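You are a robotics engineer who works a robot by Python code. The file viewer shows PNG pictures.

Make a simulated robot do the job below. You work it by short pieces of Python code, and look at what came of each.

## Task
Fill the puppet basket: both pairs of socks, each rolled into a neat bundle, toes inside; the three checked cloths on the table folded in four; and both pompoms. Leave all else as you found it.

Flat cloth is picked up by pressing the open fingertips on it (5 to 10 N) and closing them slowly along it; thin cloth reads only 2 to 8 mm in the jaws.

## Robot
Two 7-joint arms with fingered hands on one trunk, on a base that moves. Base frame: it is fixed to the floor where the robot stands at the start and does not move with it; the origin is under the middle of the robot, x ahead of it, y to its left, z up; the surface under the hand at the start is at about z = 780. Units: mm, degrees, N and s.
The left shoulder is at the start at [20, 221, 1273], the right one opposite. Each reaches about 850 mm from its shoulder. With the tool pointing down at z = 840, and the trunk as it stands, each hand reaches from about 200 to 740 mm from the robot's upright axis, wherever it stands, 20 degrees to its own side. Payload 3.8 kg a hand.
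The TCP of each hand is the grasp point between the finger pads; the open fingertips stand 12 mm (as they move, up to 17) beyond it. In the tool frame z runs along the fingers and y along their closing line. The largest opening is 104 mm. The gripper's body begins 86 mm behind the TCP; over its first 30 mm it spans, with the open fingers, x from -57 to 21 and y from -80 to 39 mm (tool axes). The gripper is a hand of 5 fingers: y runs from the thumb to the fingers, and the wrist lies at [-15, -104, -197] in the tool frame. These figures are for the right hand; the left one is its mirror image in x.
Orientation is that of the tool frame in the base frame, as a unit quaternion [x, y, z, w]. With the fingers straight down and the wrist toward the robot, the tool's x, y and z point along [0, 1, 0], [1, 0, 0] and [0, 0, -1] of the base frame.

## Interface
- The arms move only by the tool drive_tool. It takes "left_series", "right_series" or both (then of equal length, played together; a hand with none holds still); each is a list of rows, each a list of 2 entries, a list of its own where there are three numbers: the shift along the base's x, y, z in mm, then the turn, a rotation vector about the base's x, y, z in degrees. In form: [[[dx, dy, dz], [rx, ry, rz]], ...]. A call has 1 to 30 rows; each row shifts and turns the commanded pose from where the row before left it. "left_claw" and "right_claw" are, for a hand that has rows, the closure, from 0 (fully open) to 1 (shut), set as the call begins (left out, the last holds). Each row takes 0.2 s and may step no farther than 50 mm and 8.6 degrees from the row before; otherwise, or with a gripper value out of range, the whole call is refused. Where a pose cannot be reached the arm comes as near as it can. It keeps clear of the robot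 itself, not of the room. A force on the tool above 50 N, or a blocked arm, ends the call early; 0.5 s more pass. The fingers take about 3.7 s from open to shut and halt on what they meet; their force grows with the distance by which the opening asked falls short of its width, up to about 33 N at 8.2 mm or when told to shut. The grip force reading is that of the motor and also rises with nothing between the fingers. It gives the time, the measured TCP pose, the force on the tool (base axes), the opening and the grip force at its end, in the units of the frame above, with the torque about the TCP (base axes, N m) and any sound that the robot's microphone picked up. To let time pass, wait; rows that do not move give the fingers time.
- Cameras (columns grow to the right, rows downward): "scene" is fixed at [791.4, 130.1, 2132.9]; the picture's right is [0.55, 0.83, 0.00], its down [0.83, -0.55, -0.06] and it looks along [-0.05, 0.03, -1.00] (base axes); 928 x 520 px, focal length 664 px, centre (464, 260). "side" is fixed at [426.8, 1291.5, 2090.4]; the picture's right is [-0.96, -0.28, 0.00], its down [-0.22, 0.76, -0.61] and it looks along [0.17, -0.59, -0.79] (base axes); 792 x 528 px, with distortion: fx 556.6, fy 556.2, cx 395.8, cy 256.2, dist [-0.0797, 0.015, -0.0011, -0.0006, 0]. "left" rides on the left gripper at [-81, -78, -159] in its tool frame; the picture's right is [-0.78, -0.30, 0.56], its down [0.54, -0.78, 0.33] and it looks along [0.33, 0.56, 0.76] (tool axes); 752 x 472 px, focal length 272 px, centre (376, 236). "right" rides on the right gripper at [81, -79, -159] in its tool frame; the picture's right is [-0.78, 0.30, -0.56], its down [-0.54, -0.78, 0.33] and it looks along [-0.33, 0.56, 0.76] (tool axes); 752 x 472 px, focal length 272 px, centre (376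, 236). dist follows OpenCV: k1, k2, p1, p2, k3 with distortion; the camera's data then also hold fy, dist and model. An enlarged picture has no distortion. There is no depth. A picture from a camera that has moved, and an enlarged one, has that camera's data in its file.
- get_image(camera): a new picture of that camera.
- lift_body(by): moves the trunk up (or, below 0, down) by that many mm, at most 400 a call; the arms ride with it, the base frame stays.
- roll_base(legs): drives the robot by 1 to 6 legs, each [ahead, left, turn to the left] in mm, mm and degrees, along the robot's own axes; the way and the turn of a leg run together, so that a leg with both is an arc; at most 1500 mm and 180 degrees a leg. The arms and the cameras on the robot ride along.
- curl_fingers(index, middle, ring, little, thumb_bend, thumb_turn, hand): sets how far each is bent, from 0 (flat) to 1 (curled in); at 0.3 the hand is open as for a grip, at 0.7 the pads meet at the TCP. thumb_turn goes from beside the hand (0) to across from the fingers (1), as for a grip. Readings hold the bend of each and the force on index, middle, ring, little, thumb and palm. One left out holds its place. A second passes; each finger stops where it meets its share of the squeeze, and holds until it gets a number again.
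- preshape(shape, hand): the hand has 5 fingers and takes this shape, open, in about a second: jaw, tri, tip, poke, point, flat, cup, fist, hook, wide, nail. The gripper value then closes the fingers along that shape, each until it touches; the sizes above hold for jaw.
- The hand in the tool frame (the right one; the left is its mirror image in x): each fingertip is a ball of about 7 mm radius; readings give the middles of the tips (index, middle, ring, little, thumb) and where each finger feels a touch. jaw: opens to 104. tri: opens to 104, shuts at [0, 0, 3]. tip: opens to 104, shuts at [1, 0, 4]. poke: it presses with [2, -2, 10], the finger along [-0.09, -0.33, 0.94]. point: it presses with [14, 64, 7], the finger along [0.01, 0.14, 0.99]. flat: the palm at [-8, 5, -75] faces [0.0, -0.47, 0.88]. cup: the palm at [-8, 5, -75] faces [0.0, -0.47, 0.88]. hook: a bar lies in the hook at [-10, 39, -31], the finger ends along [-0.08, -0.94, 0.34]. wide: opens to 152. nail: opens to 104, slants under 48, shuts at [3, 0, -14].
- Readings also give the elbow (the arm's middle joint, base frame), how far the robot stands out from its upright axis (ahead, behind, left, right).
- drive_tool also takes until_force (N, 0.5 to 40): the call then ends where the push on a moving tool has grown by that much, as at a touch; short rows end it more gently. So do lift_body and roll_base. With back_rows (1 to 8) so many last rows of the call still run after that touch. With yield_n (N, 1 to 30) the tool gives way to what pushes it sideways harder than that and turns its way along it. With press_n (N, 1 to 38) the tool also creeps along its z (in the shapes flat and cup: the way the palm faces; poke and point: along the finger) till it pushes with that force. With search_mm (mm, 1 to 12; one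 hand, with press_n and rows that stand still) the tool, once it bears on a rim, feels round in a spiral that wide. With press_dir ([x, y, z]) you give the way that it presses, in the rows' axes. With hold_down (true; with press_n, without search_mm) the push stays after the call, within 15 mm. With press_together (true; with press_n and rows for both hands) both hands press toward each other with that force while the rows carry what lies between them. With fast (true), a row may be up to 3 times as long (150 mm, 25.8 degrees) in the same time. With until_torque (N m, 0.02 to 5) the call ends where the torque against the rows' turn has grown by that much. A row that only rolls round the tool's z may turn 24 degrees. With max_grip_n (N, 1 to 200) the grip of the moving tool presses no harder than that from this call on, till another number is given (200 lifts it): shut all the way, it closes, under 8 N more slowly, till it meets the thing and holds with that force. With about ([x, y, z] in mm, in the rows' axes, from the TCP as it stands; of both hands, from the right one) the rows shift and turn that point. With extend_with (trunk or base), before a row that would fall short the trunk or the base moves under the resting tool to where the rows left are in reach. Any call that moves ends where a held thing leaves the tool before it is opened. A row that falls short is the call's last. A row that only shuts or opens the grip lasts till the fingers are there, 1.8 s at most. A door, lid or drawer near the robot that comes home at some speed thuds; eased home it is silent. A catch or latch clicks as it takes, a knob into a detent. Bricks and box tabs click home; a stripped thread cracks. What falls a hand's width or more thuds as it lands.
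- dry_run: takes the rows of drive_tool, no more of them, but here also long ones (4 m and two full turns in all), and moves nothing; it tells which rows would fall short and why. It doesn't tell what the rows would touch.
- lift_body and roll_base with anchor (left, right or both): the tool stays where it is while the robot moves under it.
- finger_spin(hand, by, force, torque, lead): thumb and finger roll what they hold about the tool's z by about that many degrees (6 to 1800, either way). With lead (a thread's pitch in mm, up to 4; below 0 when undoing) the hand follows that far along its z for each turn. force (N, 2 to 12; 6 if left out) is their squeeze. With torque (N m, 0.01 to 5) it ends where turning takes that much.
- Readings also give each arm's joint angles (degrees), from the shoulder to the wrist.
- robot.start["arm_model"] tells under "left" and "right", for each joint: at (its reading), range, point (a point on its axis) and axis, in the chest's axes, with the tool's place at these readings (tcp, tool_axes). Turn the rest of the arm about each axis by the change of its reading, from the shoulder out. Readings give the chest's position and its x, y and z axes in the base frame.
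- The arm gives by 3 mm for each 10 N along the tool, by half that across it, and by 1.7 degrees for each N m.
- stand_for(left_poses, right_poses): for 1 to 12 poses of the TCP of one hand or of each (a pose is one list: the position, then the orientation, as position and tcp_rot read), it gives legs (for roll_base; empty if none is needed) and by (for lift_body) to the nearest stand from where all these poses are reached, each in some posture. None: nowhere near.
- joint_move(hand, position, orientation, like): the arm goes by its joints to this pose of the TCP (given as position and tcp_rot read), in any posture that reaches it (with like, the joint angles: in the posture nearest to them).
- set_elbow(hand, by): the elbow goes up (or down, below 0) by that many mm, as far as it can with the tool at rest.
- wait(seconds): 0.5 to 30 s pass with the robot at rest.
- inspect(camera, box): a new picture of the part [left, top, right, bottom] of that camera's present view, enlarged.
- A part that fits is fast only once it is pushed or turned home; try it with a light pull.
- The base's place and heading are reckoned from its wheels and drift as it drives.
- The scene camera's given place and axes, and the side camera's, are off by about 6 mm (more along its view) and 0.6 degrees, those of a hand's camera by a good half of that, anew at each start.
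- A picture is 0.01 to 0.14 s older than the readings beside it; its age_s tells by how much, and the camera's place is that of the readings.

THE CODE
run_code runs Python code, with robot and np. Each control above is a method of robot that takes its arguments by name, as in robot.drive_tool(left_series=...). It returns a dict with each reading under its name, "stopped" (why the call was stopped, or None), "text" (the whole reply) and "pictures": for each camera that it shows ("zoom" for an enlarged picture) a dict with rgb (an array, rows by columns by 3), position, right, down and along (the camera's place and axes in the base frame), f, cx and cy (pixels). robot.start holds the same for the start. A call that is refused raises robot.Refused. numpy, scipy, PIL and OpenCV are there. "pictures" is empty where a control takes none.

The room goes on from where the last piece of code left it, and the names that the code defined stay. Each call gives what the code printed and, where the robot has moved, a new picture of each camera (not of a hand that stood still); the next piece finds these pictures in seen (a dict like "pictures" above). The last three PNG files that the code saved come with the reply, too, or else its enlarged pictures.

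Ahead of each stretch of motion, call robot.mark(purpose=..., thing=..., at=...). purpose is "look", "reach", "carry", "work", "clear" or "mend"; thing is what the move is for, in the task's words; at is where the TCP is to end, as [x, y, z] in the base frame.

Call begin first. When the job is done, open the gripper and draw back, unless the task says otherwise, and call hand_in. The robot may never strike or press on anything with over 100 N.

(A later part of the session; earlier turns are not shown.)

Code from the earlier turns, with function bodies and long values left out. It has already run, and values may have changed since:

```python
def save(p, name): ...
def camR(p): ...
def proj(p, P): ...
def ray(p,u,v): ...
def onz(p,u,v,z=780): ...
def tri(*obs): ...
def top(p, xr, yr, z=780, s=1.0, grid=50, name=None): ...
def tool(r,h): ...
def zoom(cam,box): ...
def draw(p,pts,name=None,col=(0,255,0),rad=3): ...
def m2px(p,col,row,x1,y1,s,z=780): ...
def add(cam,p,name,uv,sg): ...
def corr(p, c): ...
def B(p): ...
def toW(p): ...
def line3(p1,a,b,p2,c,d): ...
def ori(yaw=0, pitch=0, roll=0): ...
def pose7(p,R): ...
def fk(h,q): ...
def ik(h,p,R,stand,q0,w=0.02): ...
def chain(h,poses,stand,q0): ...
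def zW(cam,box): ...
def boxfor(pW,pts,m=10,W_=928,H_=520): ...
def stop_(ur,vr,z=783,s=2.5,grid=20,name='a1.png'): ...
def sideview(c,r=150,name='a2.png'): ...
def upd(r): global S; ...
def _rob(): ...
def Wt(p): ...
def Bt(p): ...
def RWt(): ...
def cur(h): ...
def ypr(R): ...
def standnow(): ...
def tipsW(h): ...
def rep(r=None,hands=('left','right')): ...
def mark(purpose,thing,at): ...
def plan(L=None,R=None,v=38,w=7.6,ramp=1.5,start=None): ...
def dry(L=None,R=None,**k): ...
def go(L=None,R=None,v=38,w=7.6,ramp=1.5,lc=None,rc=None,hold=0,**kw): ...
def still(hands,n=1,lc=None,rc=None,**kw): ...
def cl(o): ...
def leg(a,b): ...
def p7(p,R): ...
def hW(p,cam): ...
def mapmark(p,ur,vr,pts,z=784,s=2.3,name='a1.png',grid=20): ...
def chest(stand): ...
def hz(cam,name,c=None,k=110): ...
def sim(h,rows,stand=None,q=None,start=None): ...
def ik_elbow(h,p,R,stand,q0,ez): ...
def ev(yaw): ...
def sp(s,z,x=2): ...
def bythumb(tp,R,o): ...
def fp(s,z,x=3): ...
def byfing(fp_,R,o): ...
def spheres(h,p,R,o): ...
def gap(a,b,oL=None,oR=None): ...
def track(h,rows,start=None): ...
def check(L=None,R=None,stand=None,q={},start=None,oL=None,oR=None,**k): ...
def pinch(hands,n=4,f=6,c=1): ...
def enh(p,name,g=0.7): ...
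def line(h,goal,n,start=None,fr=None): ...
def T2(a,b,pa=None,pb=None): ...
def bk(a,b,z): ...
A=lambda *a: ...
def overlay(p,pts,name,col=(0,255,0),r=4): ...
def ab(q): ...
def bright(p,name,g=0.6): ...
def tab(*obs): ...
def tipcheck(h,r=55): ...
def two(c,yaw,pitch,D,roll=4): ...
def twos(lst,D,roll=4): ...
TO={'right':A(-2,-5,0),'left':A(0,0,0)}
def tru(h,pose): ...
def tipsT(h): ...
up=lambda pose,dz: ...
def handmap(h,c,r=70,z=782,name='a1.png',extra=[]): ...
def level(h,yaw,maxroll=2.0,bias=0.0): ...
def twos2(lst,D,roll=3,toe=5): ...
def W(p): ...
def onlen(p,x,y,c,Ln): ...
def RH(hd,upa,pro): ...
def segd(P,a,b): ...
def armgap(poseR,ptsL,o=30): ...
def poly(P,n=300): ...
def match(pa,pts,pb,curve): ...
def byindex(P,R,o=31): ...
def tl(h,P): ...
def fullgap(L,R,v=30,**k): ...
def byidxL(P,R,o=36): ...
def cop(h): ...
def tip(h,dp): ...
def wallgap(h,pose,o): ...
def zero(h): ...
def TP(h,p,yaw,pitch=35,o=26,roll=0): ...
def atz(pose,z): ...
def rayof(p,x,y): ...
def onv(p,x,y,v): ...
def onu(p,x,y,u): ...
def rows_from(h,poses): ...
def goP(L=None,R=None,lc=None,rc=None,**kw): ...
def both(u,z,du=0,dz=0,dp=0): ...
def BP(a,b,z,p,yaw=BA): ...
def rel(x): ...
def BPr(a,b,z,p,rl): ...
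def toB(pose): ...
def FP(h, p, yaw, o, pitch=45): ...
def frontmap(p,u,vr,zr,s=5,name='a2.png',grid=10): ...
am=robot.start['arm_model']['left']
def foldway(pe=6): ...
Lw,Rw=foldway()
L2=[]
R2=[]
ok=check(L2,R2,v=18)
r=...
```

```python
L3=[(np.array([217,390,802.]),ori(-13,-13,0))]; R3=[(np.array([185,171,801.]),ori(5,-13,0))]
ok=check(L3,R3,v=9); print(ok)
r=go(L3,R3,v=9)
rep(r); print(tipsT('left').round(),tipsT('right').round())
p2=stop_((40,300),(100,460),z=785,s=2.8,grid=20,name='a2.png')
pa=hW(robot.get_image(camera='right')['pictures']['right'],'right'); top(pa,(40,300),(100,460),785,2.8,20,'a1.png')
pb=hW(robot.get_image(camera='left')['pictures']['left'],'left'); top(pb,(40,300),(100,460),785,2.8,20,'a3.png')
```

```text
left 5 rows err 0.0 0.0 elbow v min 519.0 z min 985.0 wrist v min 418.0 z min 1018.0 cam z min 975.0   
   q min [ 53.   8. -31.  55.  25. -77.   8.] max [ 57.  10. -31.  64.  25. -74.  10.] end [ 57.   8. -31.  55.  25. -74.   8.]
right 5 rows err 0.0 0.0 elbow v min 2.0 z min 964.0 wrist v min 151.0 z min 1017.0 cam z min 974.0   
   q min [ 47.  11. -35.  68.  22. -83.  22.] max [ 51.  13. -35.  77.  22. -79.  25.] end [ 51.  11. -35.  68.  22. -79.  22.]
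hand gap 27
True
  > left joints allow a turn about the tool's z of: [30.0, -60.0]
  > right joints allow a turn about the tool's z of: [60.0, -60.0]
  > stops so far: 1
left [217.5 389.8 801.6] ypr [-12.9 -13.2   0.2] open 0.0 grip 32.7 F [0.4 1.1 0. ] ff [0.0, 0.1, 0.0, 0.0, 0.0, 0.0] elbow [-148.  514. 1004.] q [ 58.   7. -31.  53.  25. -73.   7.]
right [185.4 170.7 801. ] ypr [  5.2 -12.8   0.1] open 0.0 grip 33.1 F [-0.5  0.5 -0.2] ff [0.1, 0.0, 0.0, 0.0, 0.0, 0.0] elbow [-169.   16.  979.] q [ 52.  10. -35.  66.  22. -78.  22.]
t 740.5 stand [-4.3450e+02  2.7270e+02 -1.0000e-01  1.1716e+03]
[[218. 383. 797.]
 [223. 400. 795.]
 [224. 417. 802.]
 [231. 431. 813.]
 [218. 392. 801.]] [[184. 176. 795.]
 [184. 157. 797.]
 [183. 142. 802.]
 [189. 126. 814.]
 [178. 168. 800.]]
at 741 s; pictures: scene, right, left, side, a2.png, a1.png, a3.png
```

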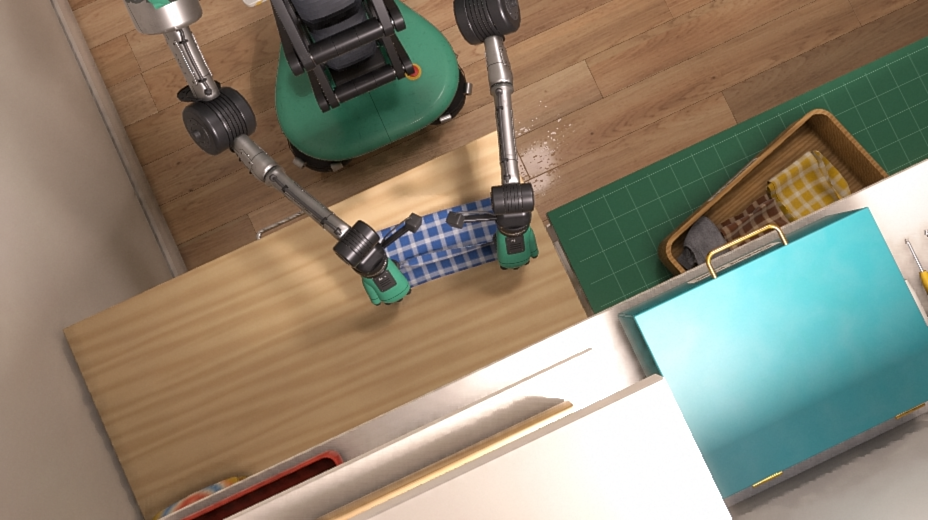

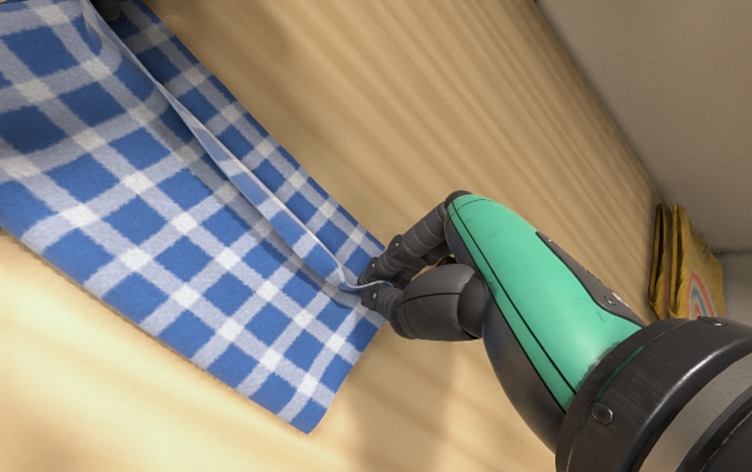

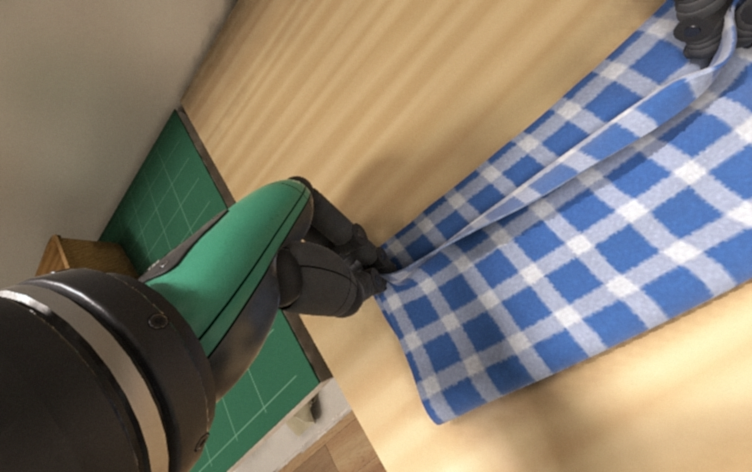

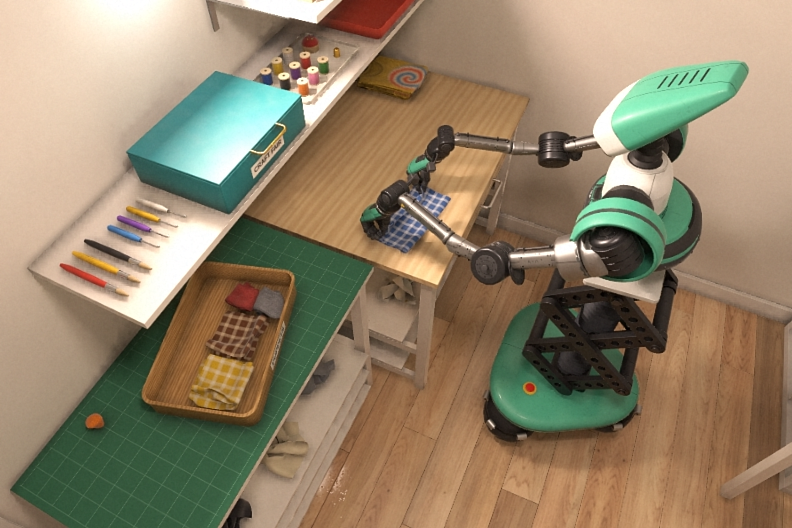

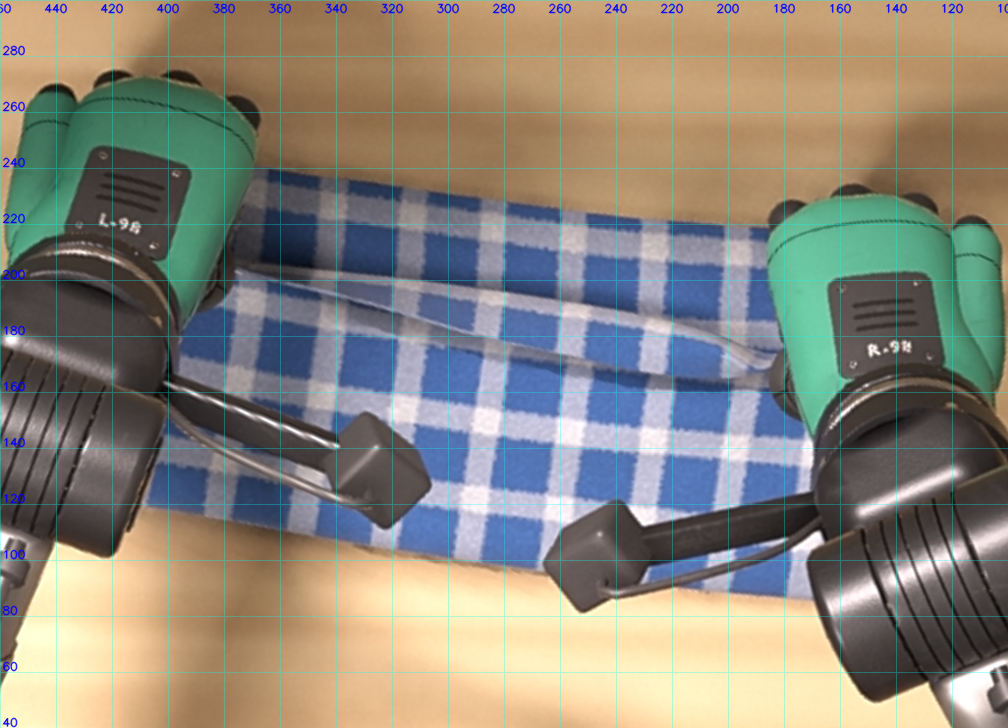

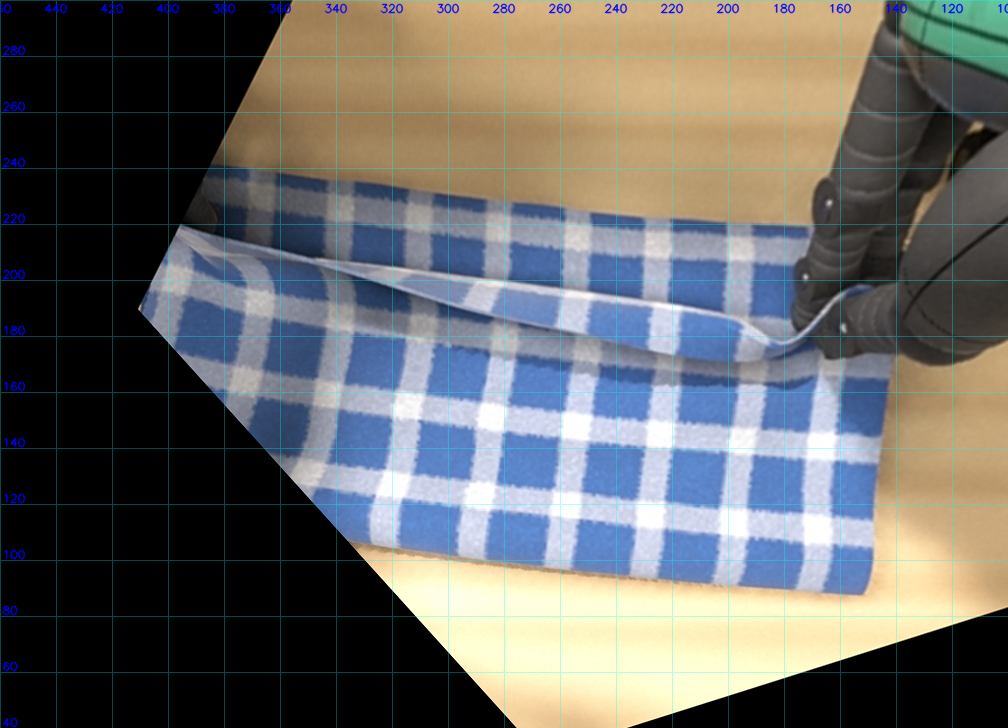

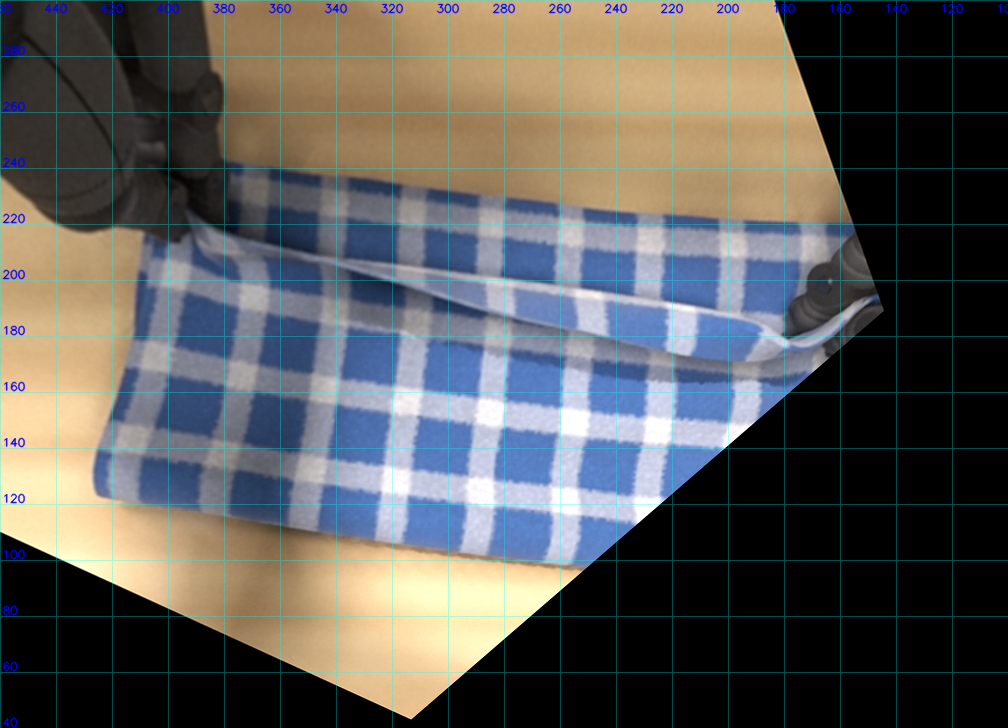

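```python
def thumb0(h,o=0):
    p,R=cur(h); return p+R.apply(np.array([0,-(o/2+7.5),3])+TO[h])
th=thumb0('right'); print(th)
Rw=[TP('right',th+np.array([0,0,dz]),5,p,o=o) for dz,p,o in[(0,-13,0),(0,-12,3),(0,-10,8),(0,-8,13),(0,-6,19),(0,-4,24),(0,-2,30),(0,0,35),(0,0,40),(0,0,44),(0,0,44)]]
mark('clear','blue checked cloth',Rw[-1][0])
r=goP(None,Rw,rc=cl(44))
rep(r); print(tipsT('right').round())
q1=hz('right','a1.png',c=(360,290),k=75)
pa=hW(zoom('right',[150,120,560,420]),'right'); top(pa,(100,280),(100,300),785,4,20,'a2.png')
p3=sideview((190,190,800),70,'a3.png')
```

```text
[172.74896021 167.53745362 800.84804064]
  > right joints allow a turn about the tool's z of: [80.0, -70.0]
  > stops so far: 1
left [217.4 389.9 801.4] ypr [-12.8 -13.2   0.2] open 0.0 grip 33.0 F [0.2 1.  0.1] ff [0.0, 0.1, 0.1, 0.0, 0.0, 0.0] elbow [-149.  515. 1004.] q [ 58.   7. -31.  53.  25. -73.   7.]
right [207.3 173.4 804. ] ypr [5.  0.1 0.1] open 44.8 grip 0.0 F [-0.7  0.4 -0.2] ff [0.1, 0.0, 0.0, 0.1, 0.0, 0.0] elbow [-188.    3.  962.] q [ 47.  13. -36.  74.  16. -68.  26.]
t 743.0 stand [-4.3450e+02  2.7270e+02 -1.0000e-01  1.1716e+03]
[[230. 179. 800.]
 [232. 162. 800.]
 [234. 146. 804.]
 [237. 131. 816.]
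 [172. 169. 801.]]
at 743 s; pictures: scene, right, side, a1.png, a2.png, a3.png
```

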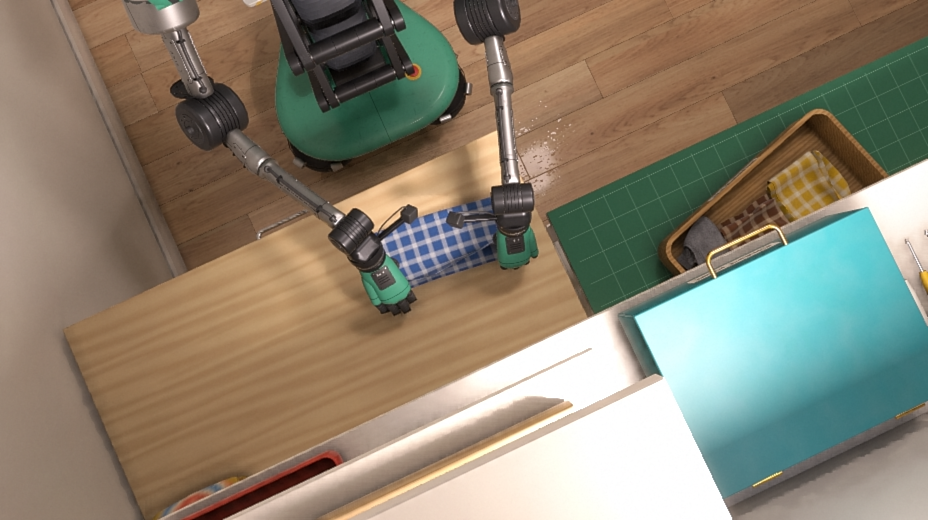

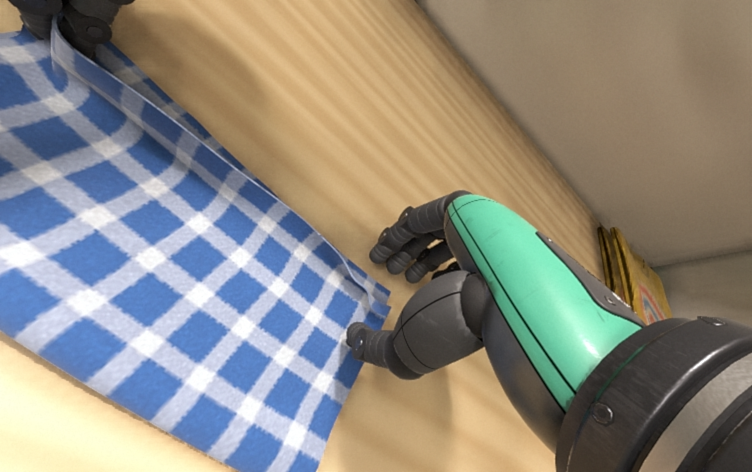

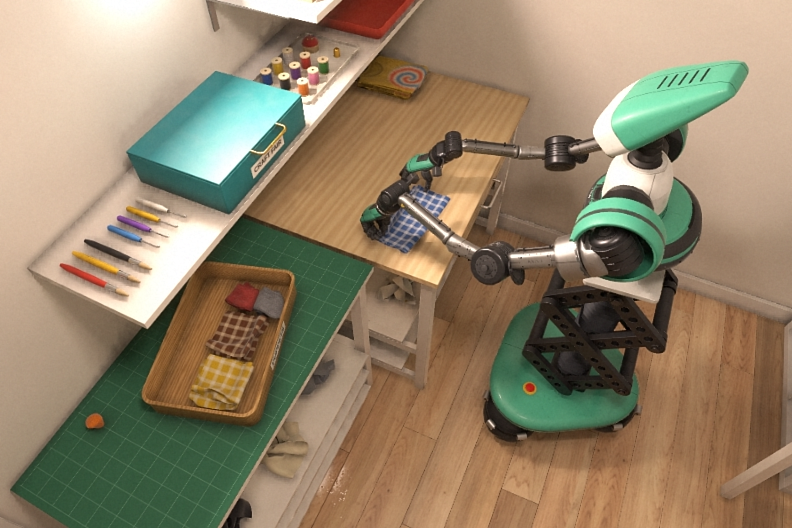

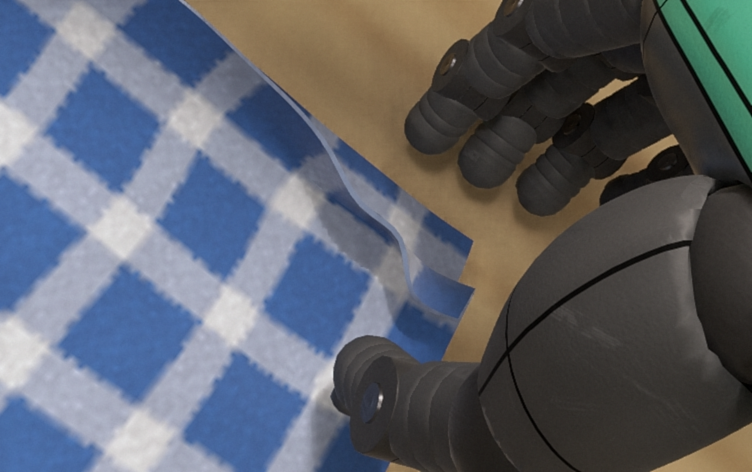

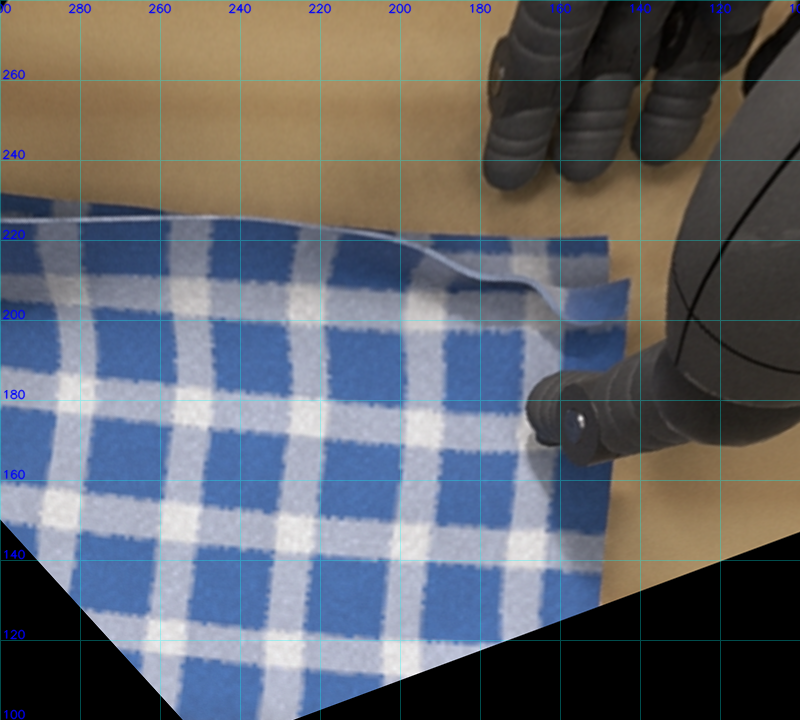

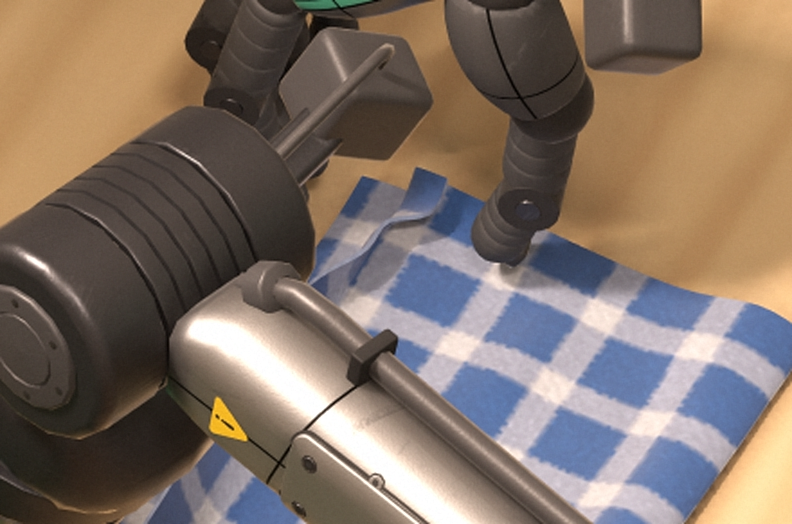

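```python
th=thumb0('left'); print(th)
Lw=[TP('left',th+np.array([0,0,dz]),-13,p,o=o) for dz,p,o in[(0,-13,0),(0,-12,3),(0,-10,8),(0,-8,13),(0,-6,19),(0,-4,24),(0,-2,30),(0,0,35),(0,0,40),(0,0,44),(0,0,44)]]
mark('clear','blue checked cloth',Lw[-1][0])
r=goP(Lw,None,lc=cl(44))
rep(r); print(tipsT('left').round())
pa=hW(robot.get_image(camera='right')['pictures']['right'],'right'); top(pa,(60,300),(100,460),785,2.8,20,'a1.png')
pb=hW(robot.get_image(camera='left')['pictures']['left'],'left'); top(pb,(60,300),(100,460),785,2.8,20,'a2.png')
p3=sideview((190,290,800),130,'a3.png')
```

```text
[209.63252511 391.71009389 800.19056931]
  > left joints allow a turn about the tool's z of: [50.0, -70.0]
  > stops so far: 1
left [238.1 384.4 803.1] ypr [-13.3  -0.   -0.3] open 44.5 grip 0.1 F [ 0.4  0.7 -0.4] ff [0.1, 0.0, 0.0, 0.0, 0.0, 0.0] elbow [-171.  530.  977.] q [ 51.  10. -30.  62.  23. -62.   9.]
right [207.3 173.4 803.8] ypr [5.  0.1 0.1] open 44.8 grip 0.1 F [-0.5  0.3 -0.2] ff [0.1, 0.0, 0.0, 0.0, 0.1, 0.0] elbow [-188.    3.  962.] q [ 47.  13. -36.  74.  16. -68.  26.]
t 745.2 stand [-4.3450e+02  2.7270e+02 -1.0000e-01  1.1716e+03]
[[265. 372. 799.]
 [269. 388. 800.]
 [272. 405. 803.]
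 [278. 419. 815.]
 [208. 390. 800.]]
at 745 s; pictures: scene, left, side, a1.png, a2.png, a3.png
```

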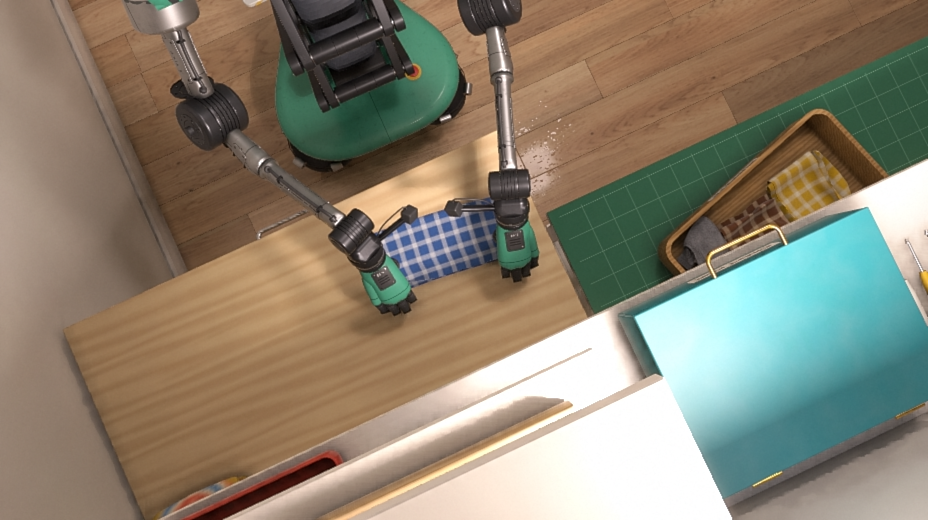

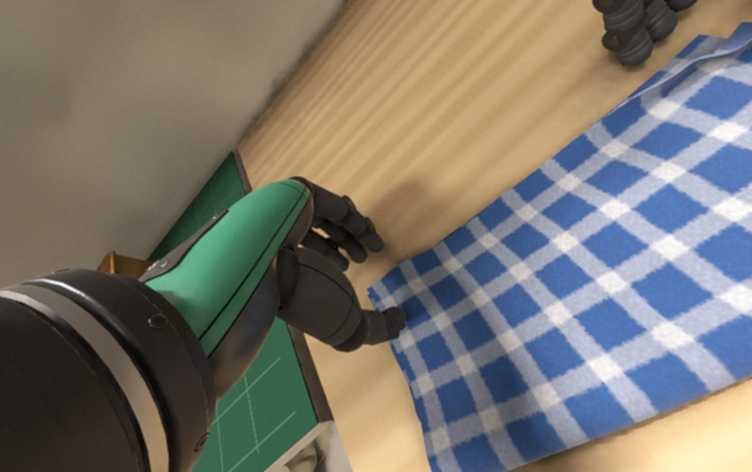

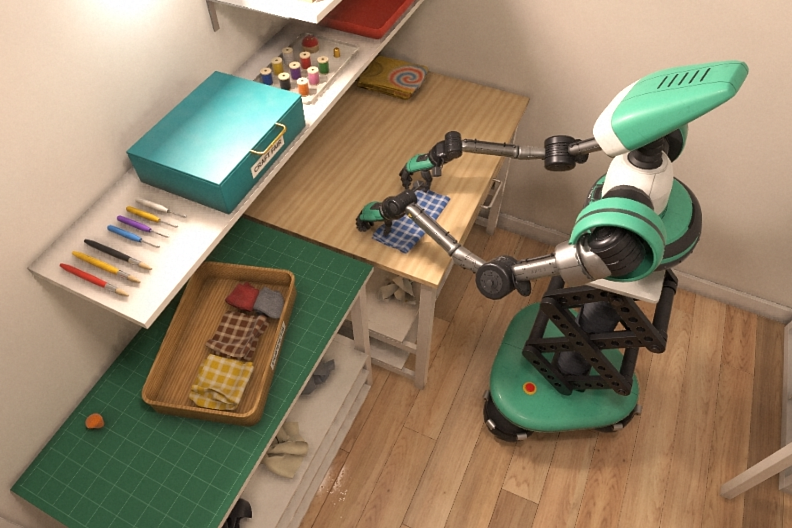

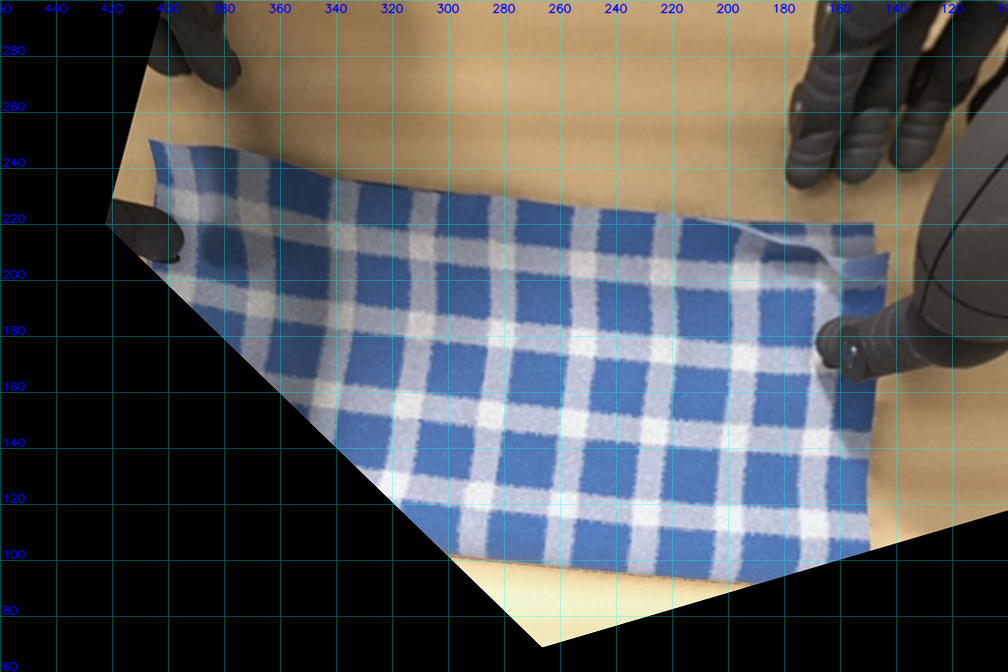

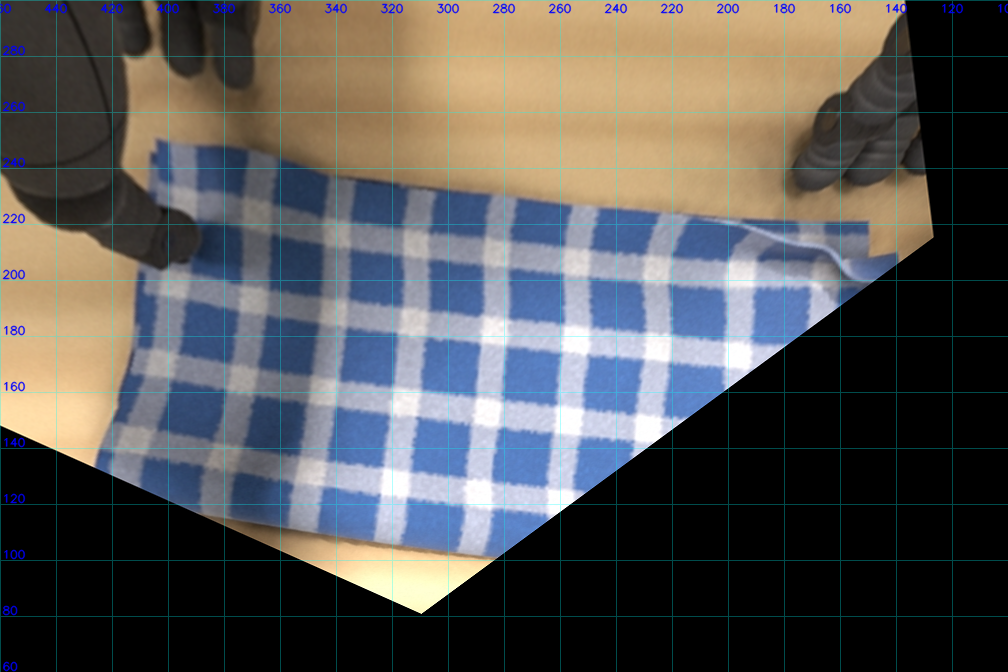

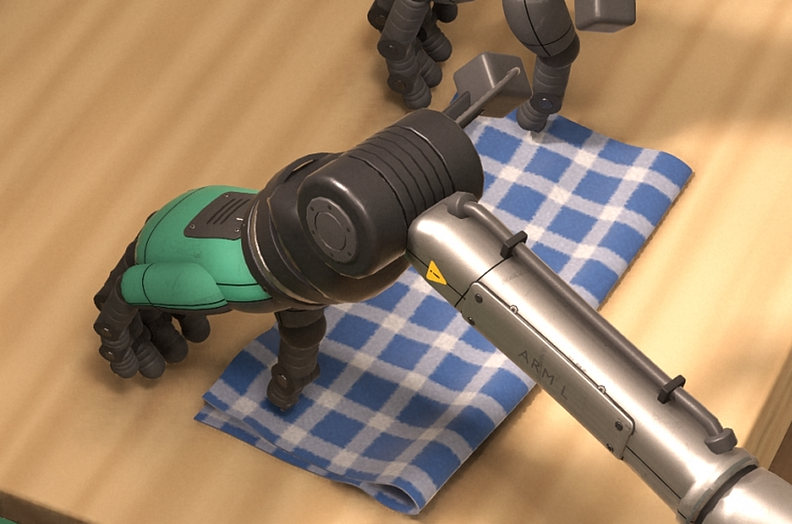

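```python
Rw=[TP('right',(190,166,804),5,3,o=44),TP('right',(203,163,803),5,6,o=44),TP('right',(209,163,795),5,8,o=44)]
mark('work','blue checked cloth',Rw[-1][0])
r=go(None,Rw,v=8)
zero('right')
r=still(['right'],5,press_n=5,press_dir=[0,0,-1])
rep(r,['right']); print(tipsT('right').round())
pa=hW(zoom('right',[150,120,560,420]),'right'); top(pa,(100,280),(100,300),785,4,20,'a2.png')
q1=hz('right','a1.png',c=(360,290),k=75)
```

```text
> right joints allow a turn about the tool's z of: [70.0, -70.0]
  > stops so far: 1
right [242.4 168.3 798.9] ypr [ 5.2  7.5 -0. ] open 44.1 grip 0.1 F [-0.7  0.2  5.6] ff [0.0, 0.1, 0.0, 0.0, 0.0, 0.0] elbow [-185.    8.  964.] q [ 48.  12. -35.  68.  13. -56.  26.]
t 748.1 stand [-4.3450e+02  2.7270e+02 -1.0000e-01  1.1716e+03]
[[266. 174. 798.]
 [268. 157. 798.]
 [269. 141. 802.]
 [271. 126. 814.]
 [209. 163. 792.]]
at 748 s; pictures: scene, right, side, a2.png, a1.png
```

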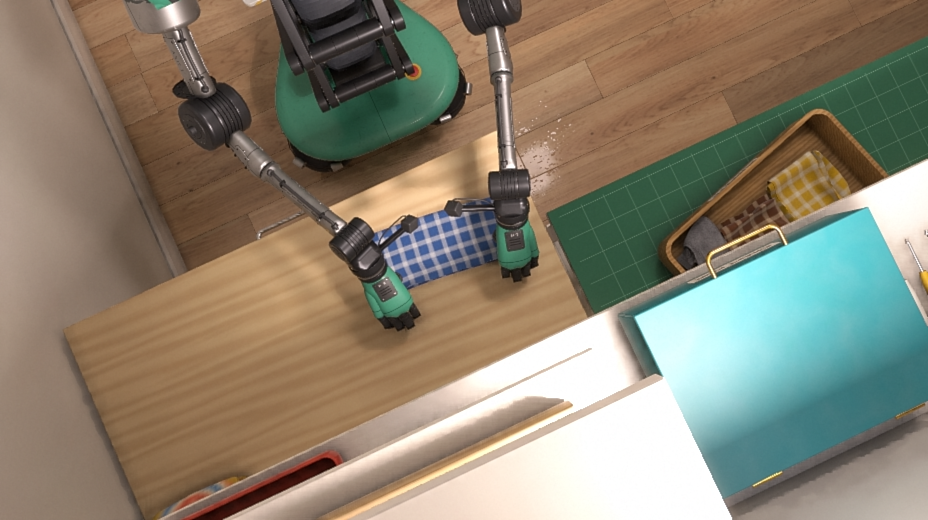

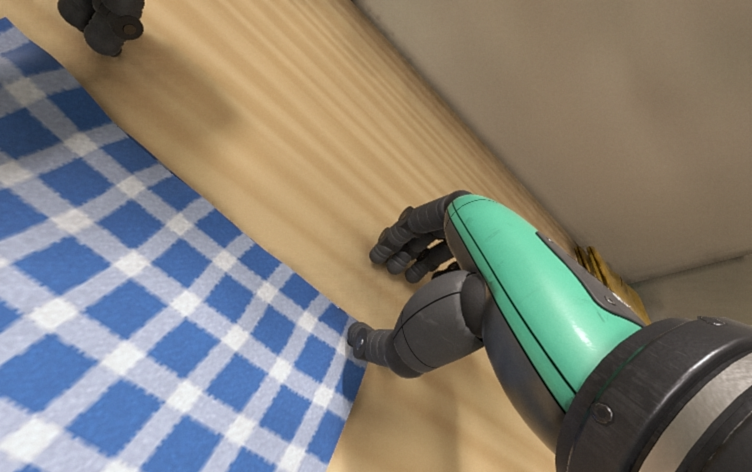

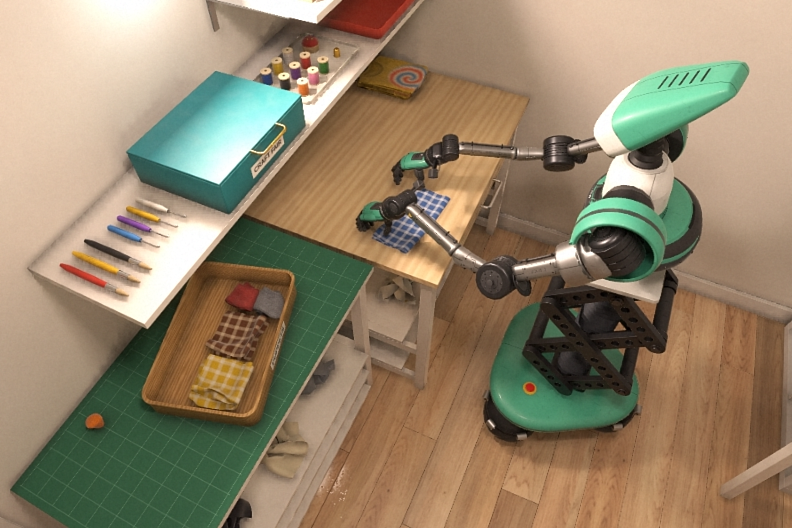

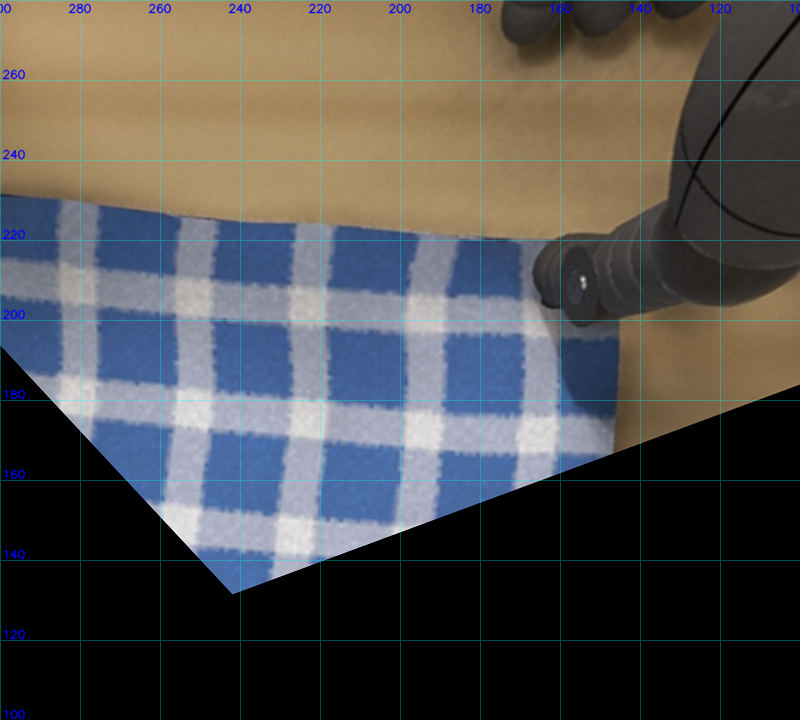

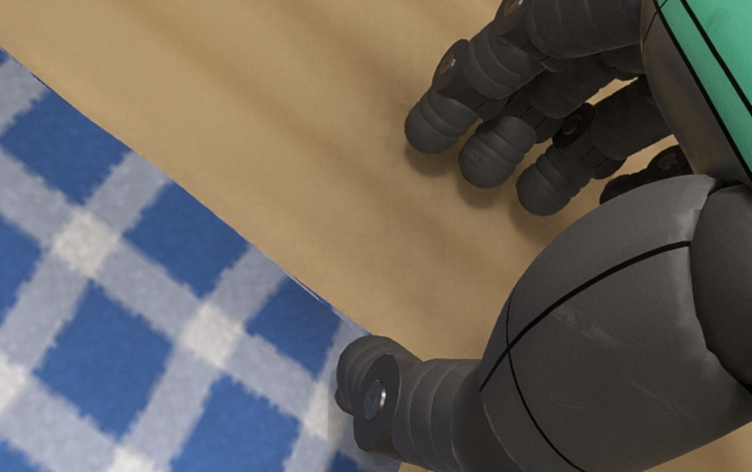

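```python
print(BP(-70,-20,1000,26)[0], ypr(BP(-70,-20,1000,26)[1]))
Lw=[(np.array([232,378,840.]),ori(-18,0,0)),(np.array([190,320,850.]),ori(-65,0,0)),(np.array([165,277,825.]),ori(-96.3,0,0))]
Rw=[(np.array([238,167,835.]),ori(5,10,0)),(np.array([140,118,895.]),ori(8,20,0)),(np.array([86,100,905.]),ori(10,25,0))]
for stn in[None,(-434.5,272.7,0,1214),(-345,272.7,0,1214)]:
    print(stn); print(check(Lw,Rw,stand=stn,oL=70))
```

```text
[ 360.63118714  858.83536279 1000.        ] [16.6 26.  -0. ]
None
left 13 rows err 0.0 0.0 elbow v min 475.0 z min 976.0 wrist v min 379.0 z min 1016.0 cam z min 978.0   
   q min [ 51.  -0. -33.  36.  24. -83. -79.] max [ 66.  13. -30.  69.  64. -65.   8.] end [ 66.  -0. -33.  36.  64. -83. -79.]
right 13 rows err 0.0 0.0 elbow v min -131.0 z min 936.0 wrist v min 54.0 z min 993.0 cam z min 958.0   
   q min [ 12.  13. -35.  72.  12. -64.  27.] max [ 46.  41. -19. 128.  13. -57.  34.] end [ 12.  41. -19. 128.  12. -57.  34.]
hand gap 39
True
(-434.5, 272.7, 0, 1214)
left 13 rows err 2.9 1.2 elbow v min 440.0 z min 1023.0 wrist v min 380.0 z min 1016.0 cam z min 978.0   
   q min [ 50.  -8. -32.  11.  24. -75. -92.] max [ 72.  10. -31.  60.  65. -57.   6.] end [ 72.  -8. -32.  11.  65. -74. -92.]
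right 13 rows err 0.0 0.0 elbow v min -126.0 z min 975.0 wrist v min 54.0 z min 993.0 cam z min 958.0   
   q min [  9.  11. -36.  62.   7. -57.  27.] max [ 45.  40. -23. 121.  11. -50.  35.] end [  9.  40. -23. 121.   7. -50.  35.]
hand gap 39
True
(-345, 272.7, 0, 1214)
left 13 rows err 0.0 0.0 elbow v min 535.0 z min 973.0 wrist v min 379.0 z min 1016.0 cam z min 978.0   
   q min [ 33.  12. -41.  68.  20. -80. -66.] max [ 47.  21. -31.  89.  67. -66.  15.] end [ 47.  12. -41.  68.  67. -80. -66.]
right 13 rows err 0.0 0.0 elbow v min -154.0 z min 965.0 wrist v min 54.0 z min 993.0 cam z min 958.0   
   q min [-11.  19. -36.  90.  -2. -63.  33.] max [ 30.  46. -16. 138.   6. -50.  44.] end [-11.  46. -16. 138.  -2. -50.  44.]
hand gap 39
True
at 748 s; pictures: none, as the robot has not moved
```

```python
mark('reach','blue checked cloth',(165,277,800))
r=upd(robot.lift_body(by=43)); print(r['stopped'])
r=upd(robot.roll_base(legs=[[90,0,0]])); rep(r)
p2=stop_((-20,340),(100,500),z=785,s=2.5,grid=20,name='a2.png')
p3=sideview((170,290,790),130,'a3.png')
```

```text
None
  > stops so far: 1
left [328.9 387.1 845.6] ypr [-13.   -0.2  -0.3] open 44.5 grip 0.1 F [ 0.   0.4 -0.2] ff [0.1, 0.1, 0.1, 0.0, 0.0, 0.0] elbow [ -88.  508. 1026.] q [ 50.   5. -23.  57.  18. -61.   4.]
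right [333.6 169.7 836.8] ypr [4.9 7.5 0.1] open 43.7 grip 0.0 F [-0.1  0.3 -0.3] ff [0.1, 0.0, 0.0, 0.0, 0.0, 0.0] elbow [-109.   44. 1003.] q [ 44.   4. -24.  62.   6. -55.  18.]
t 751.2 stand [-3.4290e+02  2.7290e+02 -1.0000e-01  1.2156e+03]
at 751 s; pictures: scene, right, left, side, a2.png, a3.png
```

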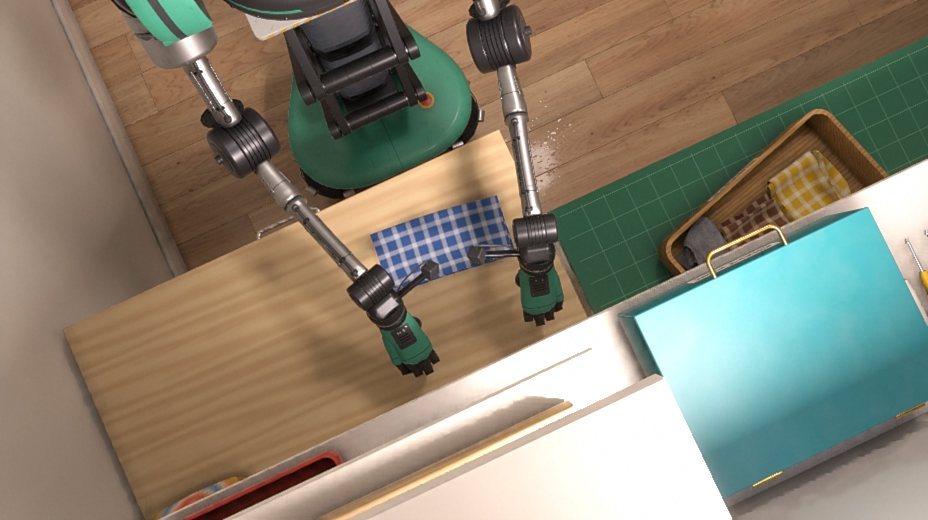

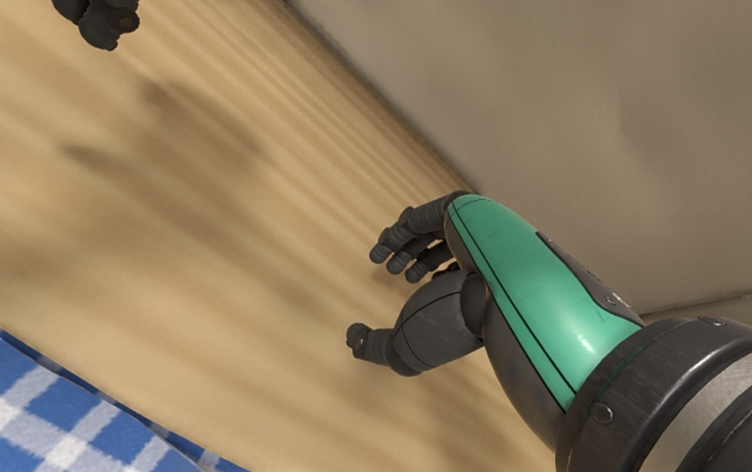

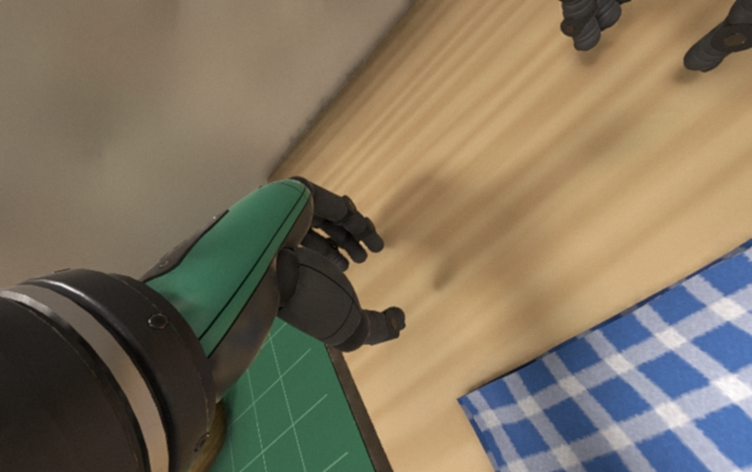

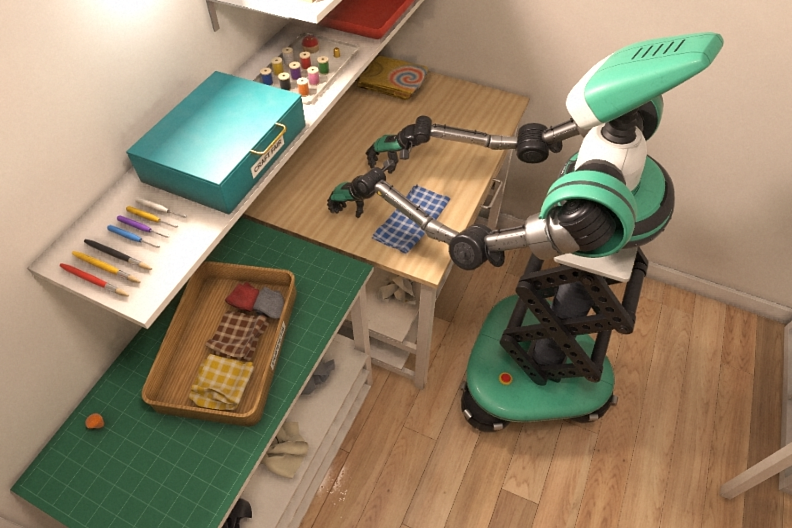

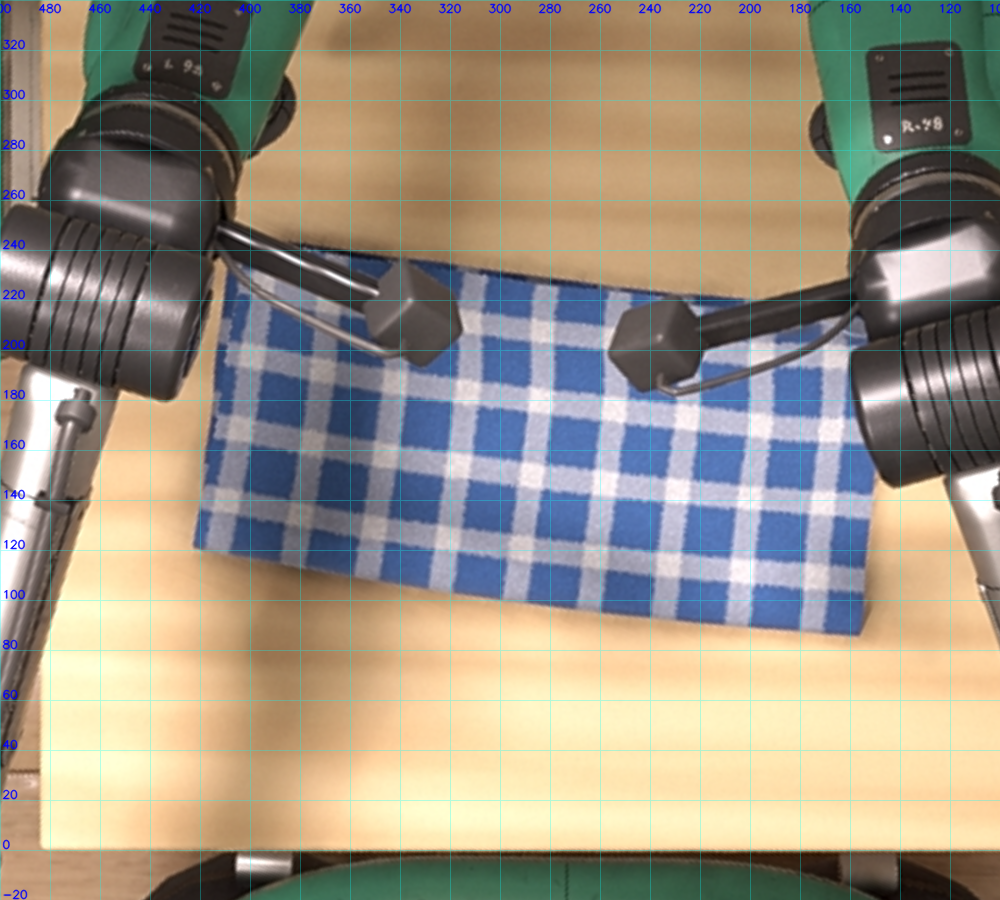

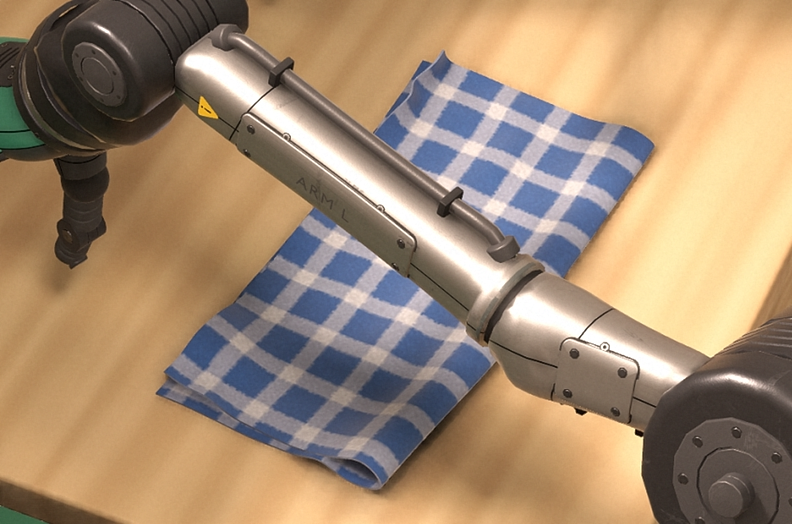

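```python
Lw=[(np.array([235,335,848.]),ori(-55,0,0)),(np.array([172,284,832.]),ori(-92,0,0)),(np.array([164,278,812.]),ori(-96.3,0,0))]
Rw=[(np.array([245,125,880.]),ori(8,16,0)),(np.array([185,102,902.]),ori(10,24,0)),(np.array([177,100,905.]),ori(10,25,0))]
ok=check(Lw,Rw,oL=70); print(ok)
if ok:
    r=go(Lw,Rw,lc=cl(70))
    rep(r); print(tipsT('left').round())
    pb=hW(robot.get_image(camera='left')['pictures']['left'],'left'); t=tipsT('left')
    mapmark(pb,(60,280),(110,450),[t[0],t[1],t[4]],z=785,s=3,name='a1.png',grid=20)
    p2=stop_((-20,340),(100,500),z=785,s=2.5,grid=20,name='a2.png')
```

```text
left 13 rows err 0.0 0.0 elbow v min 514.0 z min 993.0 wrist v min 380.0 z min 1009.0 cam z min 971.0   
   q min [ 40.   6. -33.  61.  19. -84. -69.] max [ 47.  12. -23.  76.  60. -63.   2.] end [ 43.   8. -33.  67.  60. -83. -69.]
right 13 rows err 0.0 0.0 elbow v min -66.0 z min 944.0 wrist v min 54.0 z min 1021.0 cam z min 986.0   
   q min [  3.   5. -24.  67.   6. -60.  17.] max [ 41.  25. -13. 121.  10. -51.  18.] end [  3.  25. -13. 121.   9. -51.  18.]
hand gap 44
True
  > left joints allow a turn about the tool's z of: [40.0, -140.0]
  > right joints allow a turn about the tool's z of: [70.0, -230.0]
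  > stops so far: 1
left [163.6 278.5 813.1] ypr [-96.4   0.1   0.1] open 68.8 grip 0.0 F [ 0.4  0.3 -0.2] ff [0.0, 0.0, 0.0, 0.0, 0.1, 0.0] elbow [-104.  530. 1011.] q [ 46.  11. -40.  65.  66. -80. -69.]
right [176.  100.  906.4] ypr [10.  25.2 -0. ] open 43.7 grip 0.1 F [-0.6  0.3 -0.3] ff [0.1, 0.1, 0.0, 0.0, 0.0, 0.1] elbow [-280.  -94.  960.] q [  6.  32. -17. 120.   9. -51.  25.]
t 754.2 stand [-3.4290e+02  2.7290e+02 -1.0000e-01  1.2158e+03]
[[153. 238. 809.]
 [170. 235. 810.]
 [186. 233. 811.]
 [201. 230. 826.]
 [168. 321. 810.]]
at 754 s; pictures: scene, right, left, side, a1.png, a2.png
```

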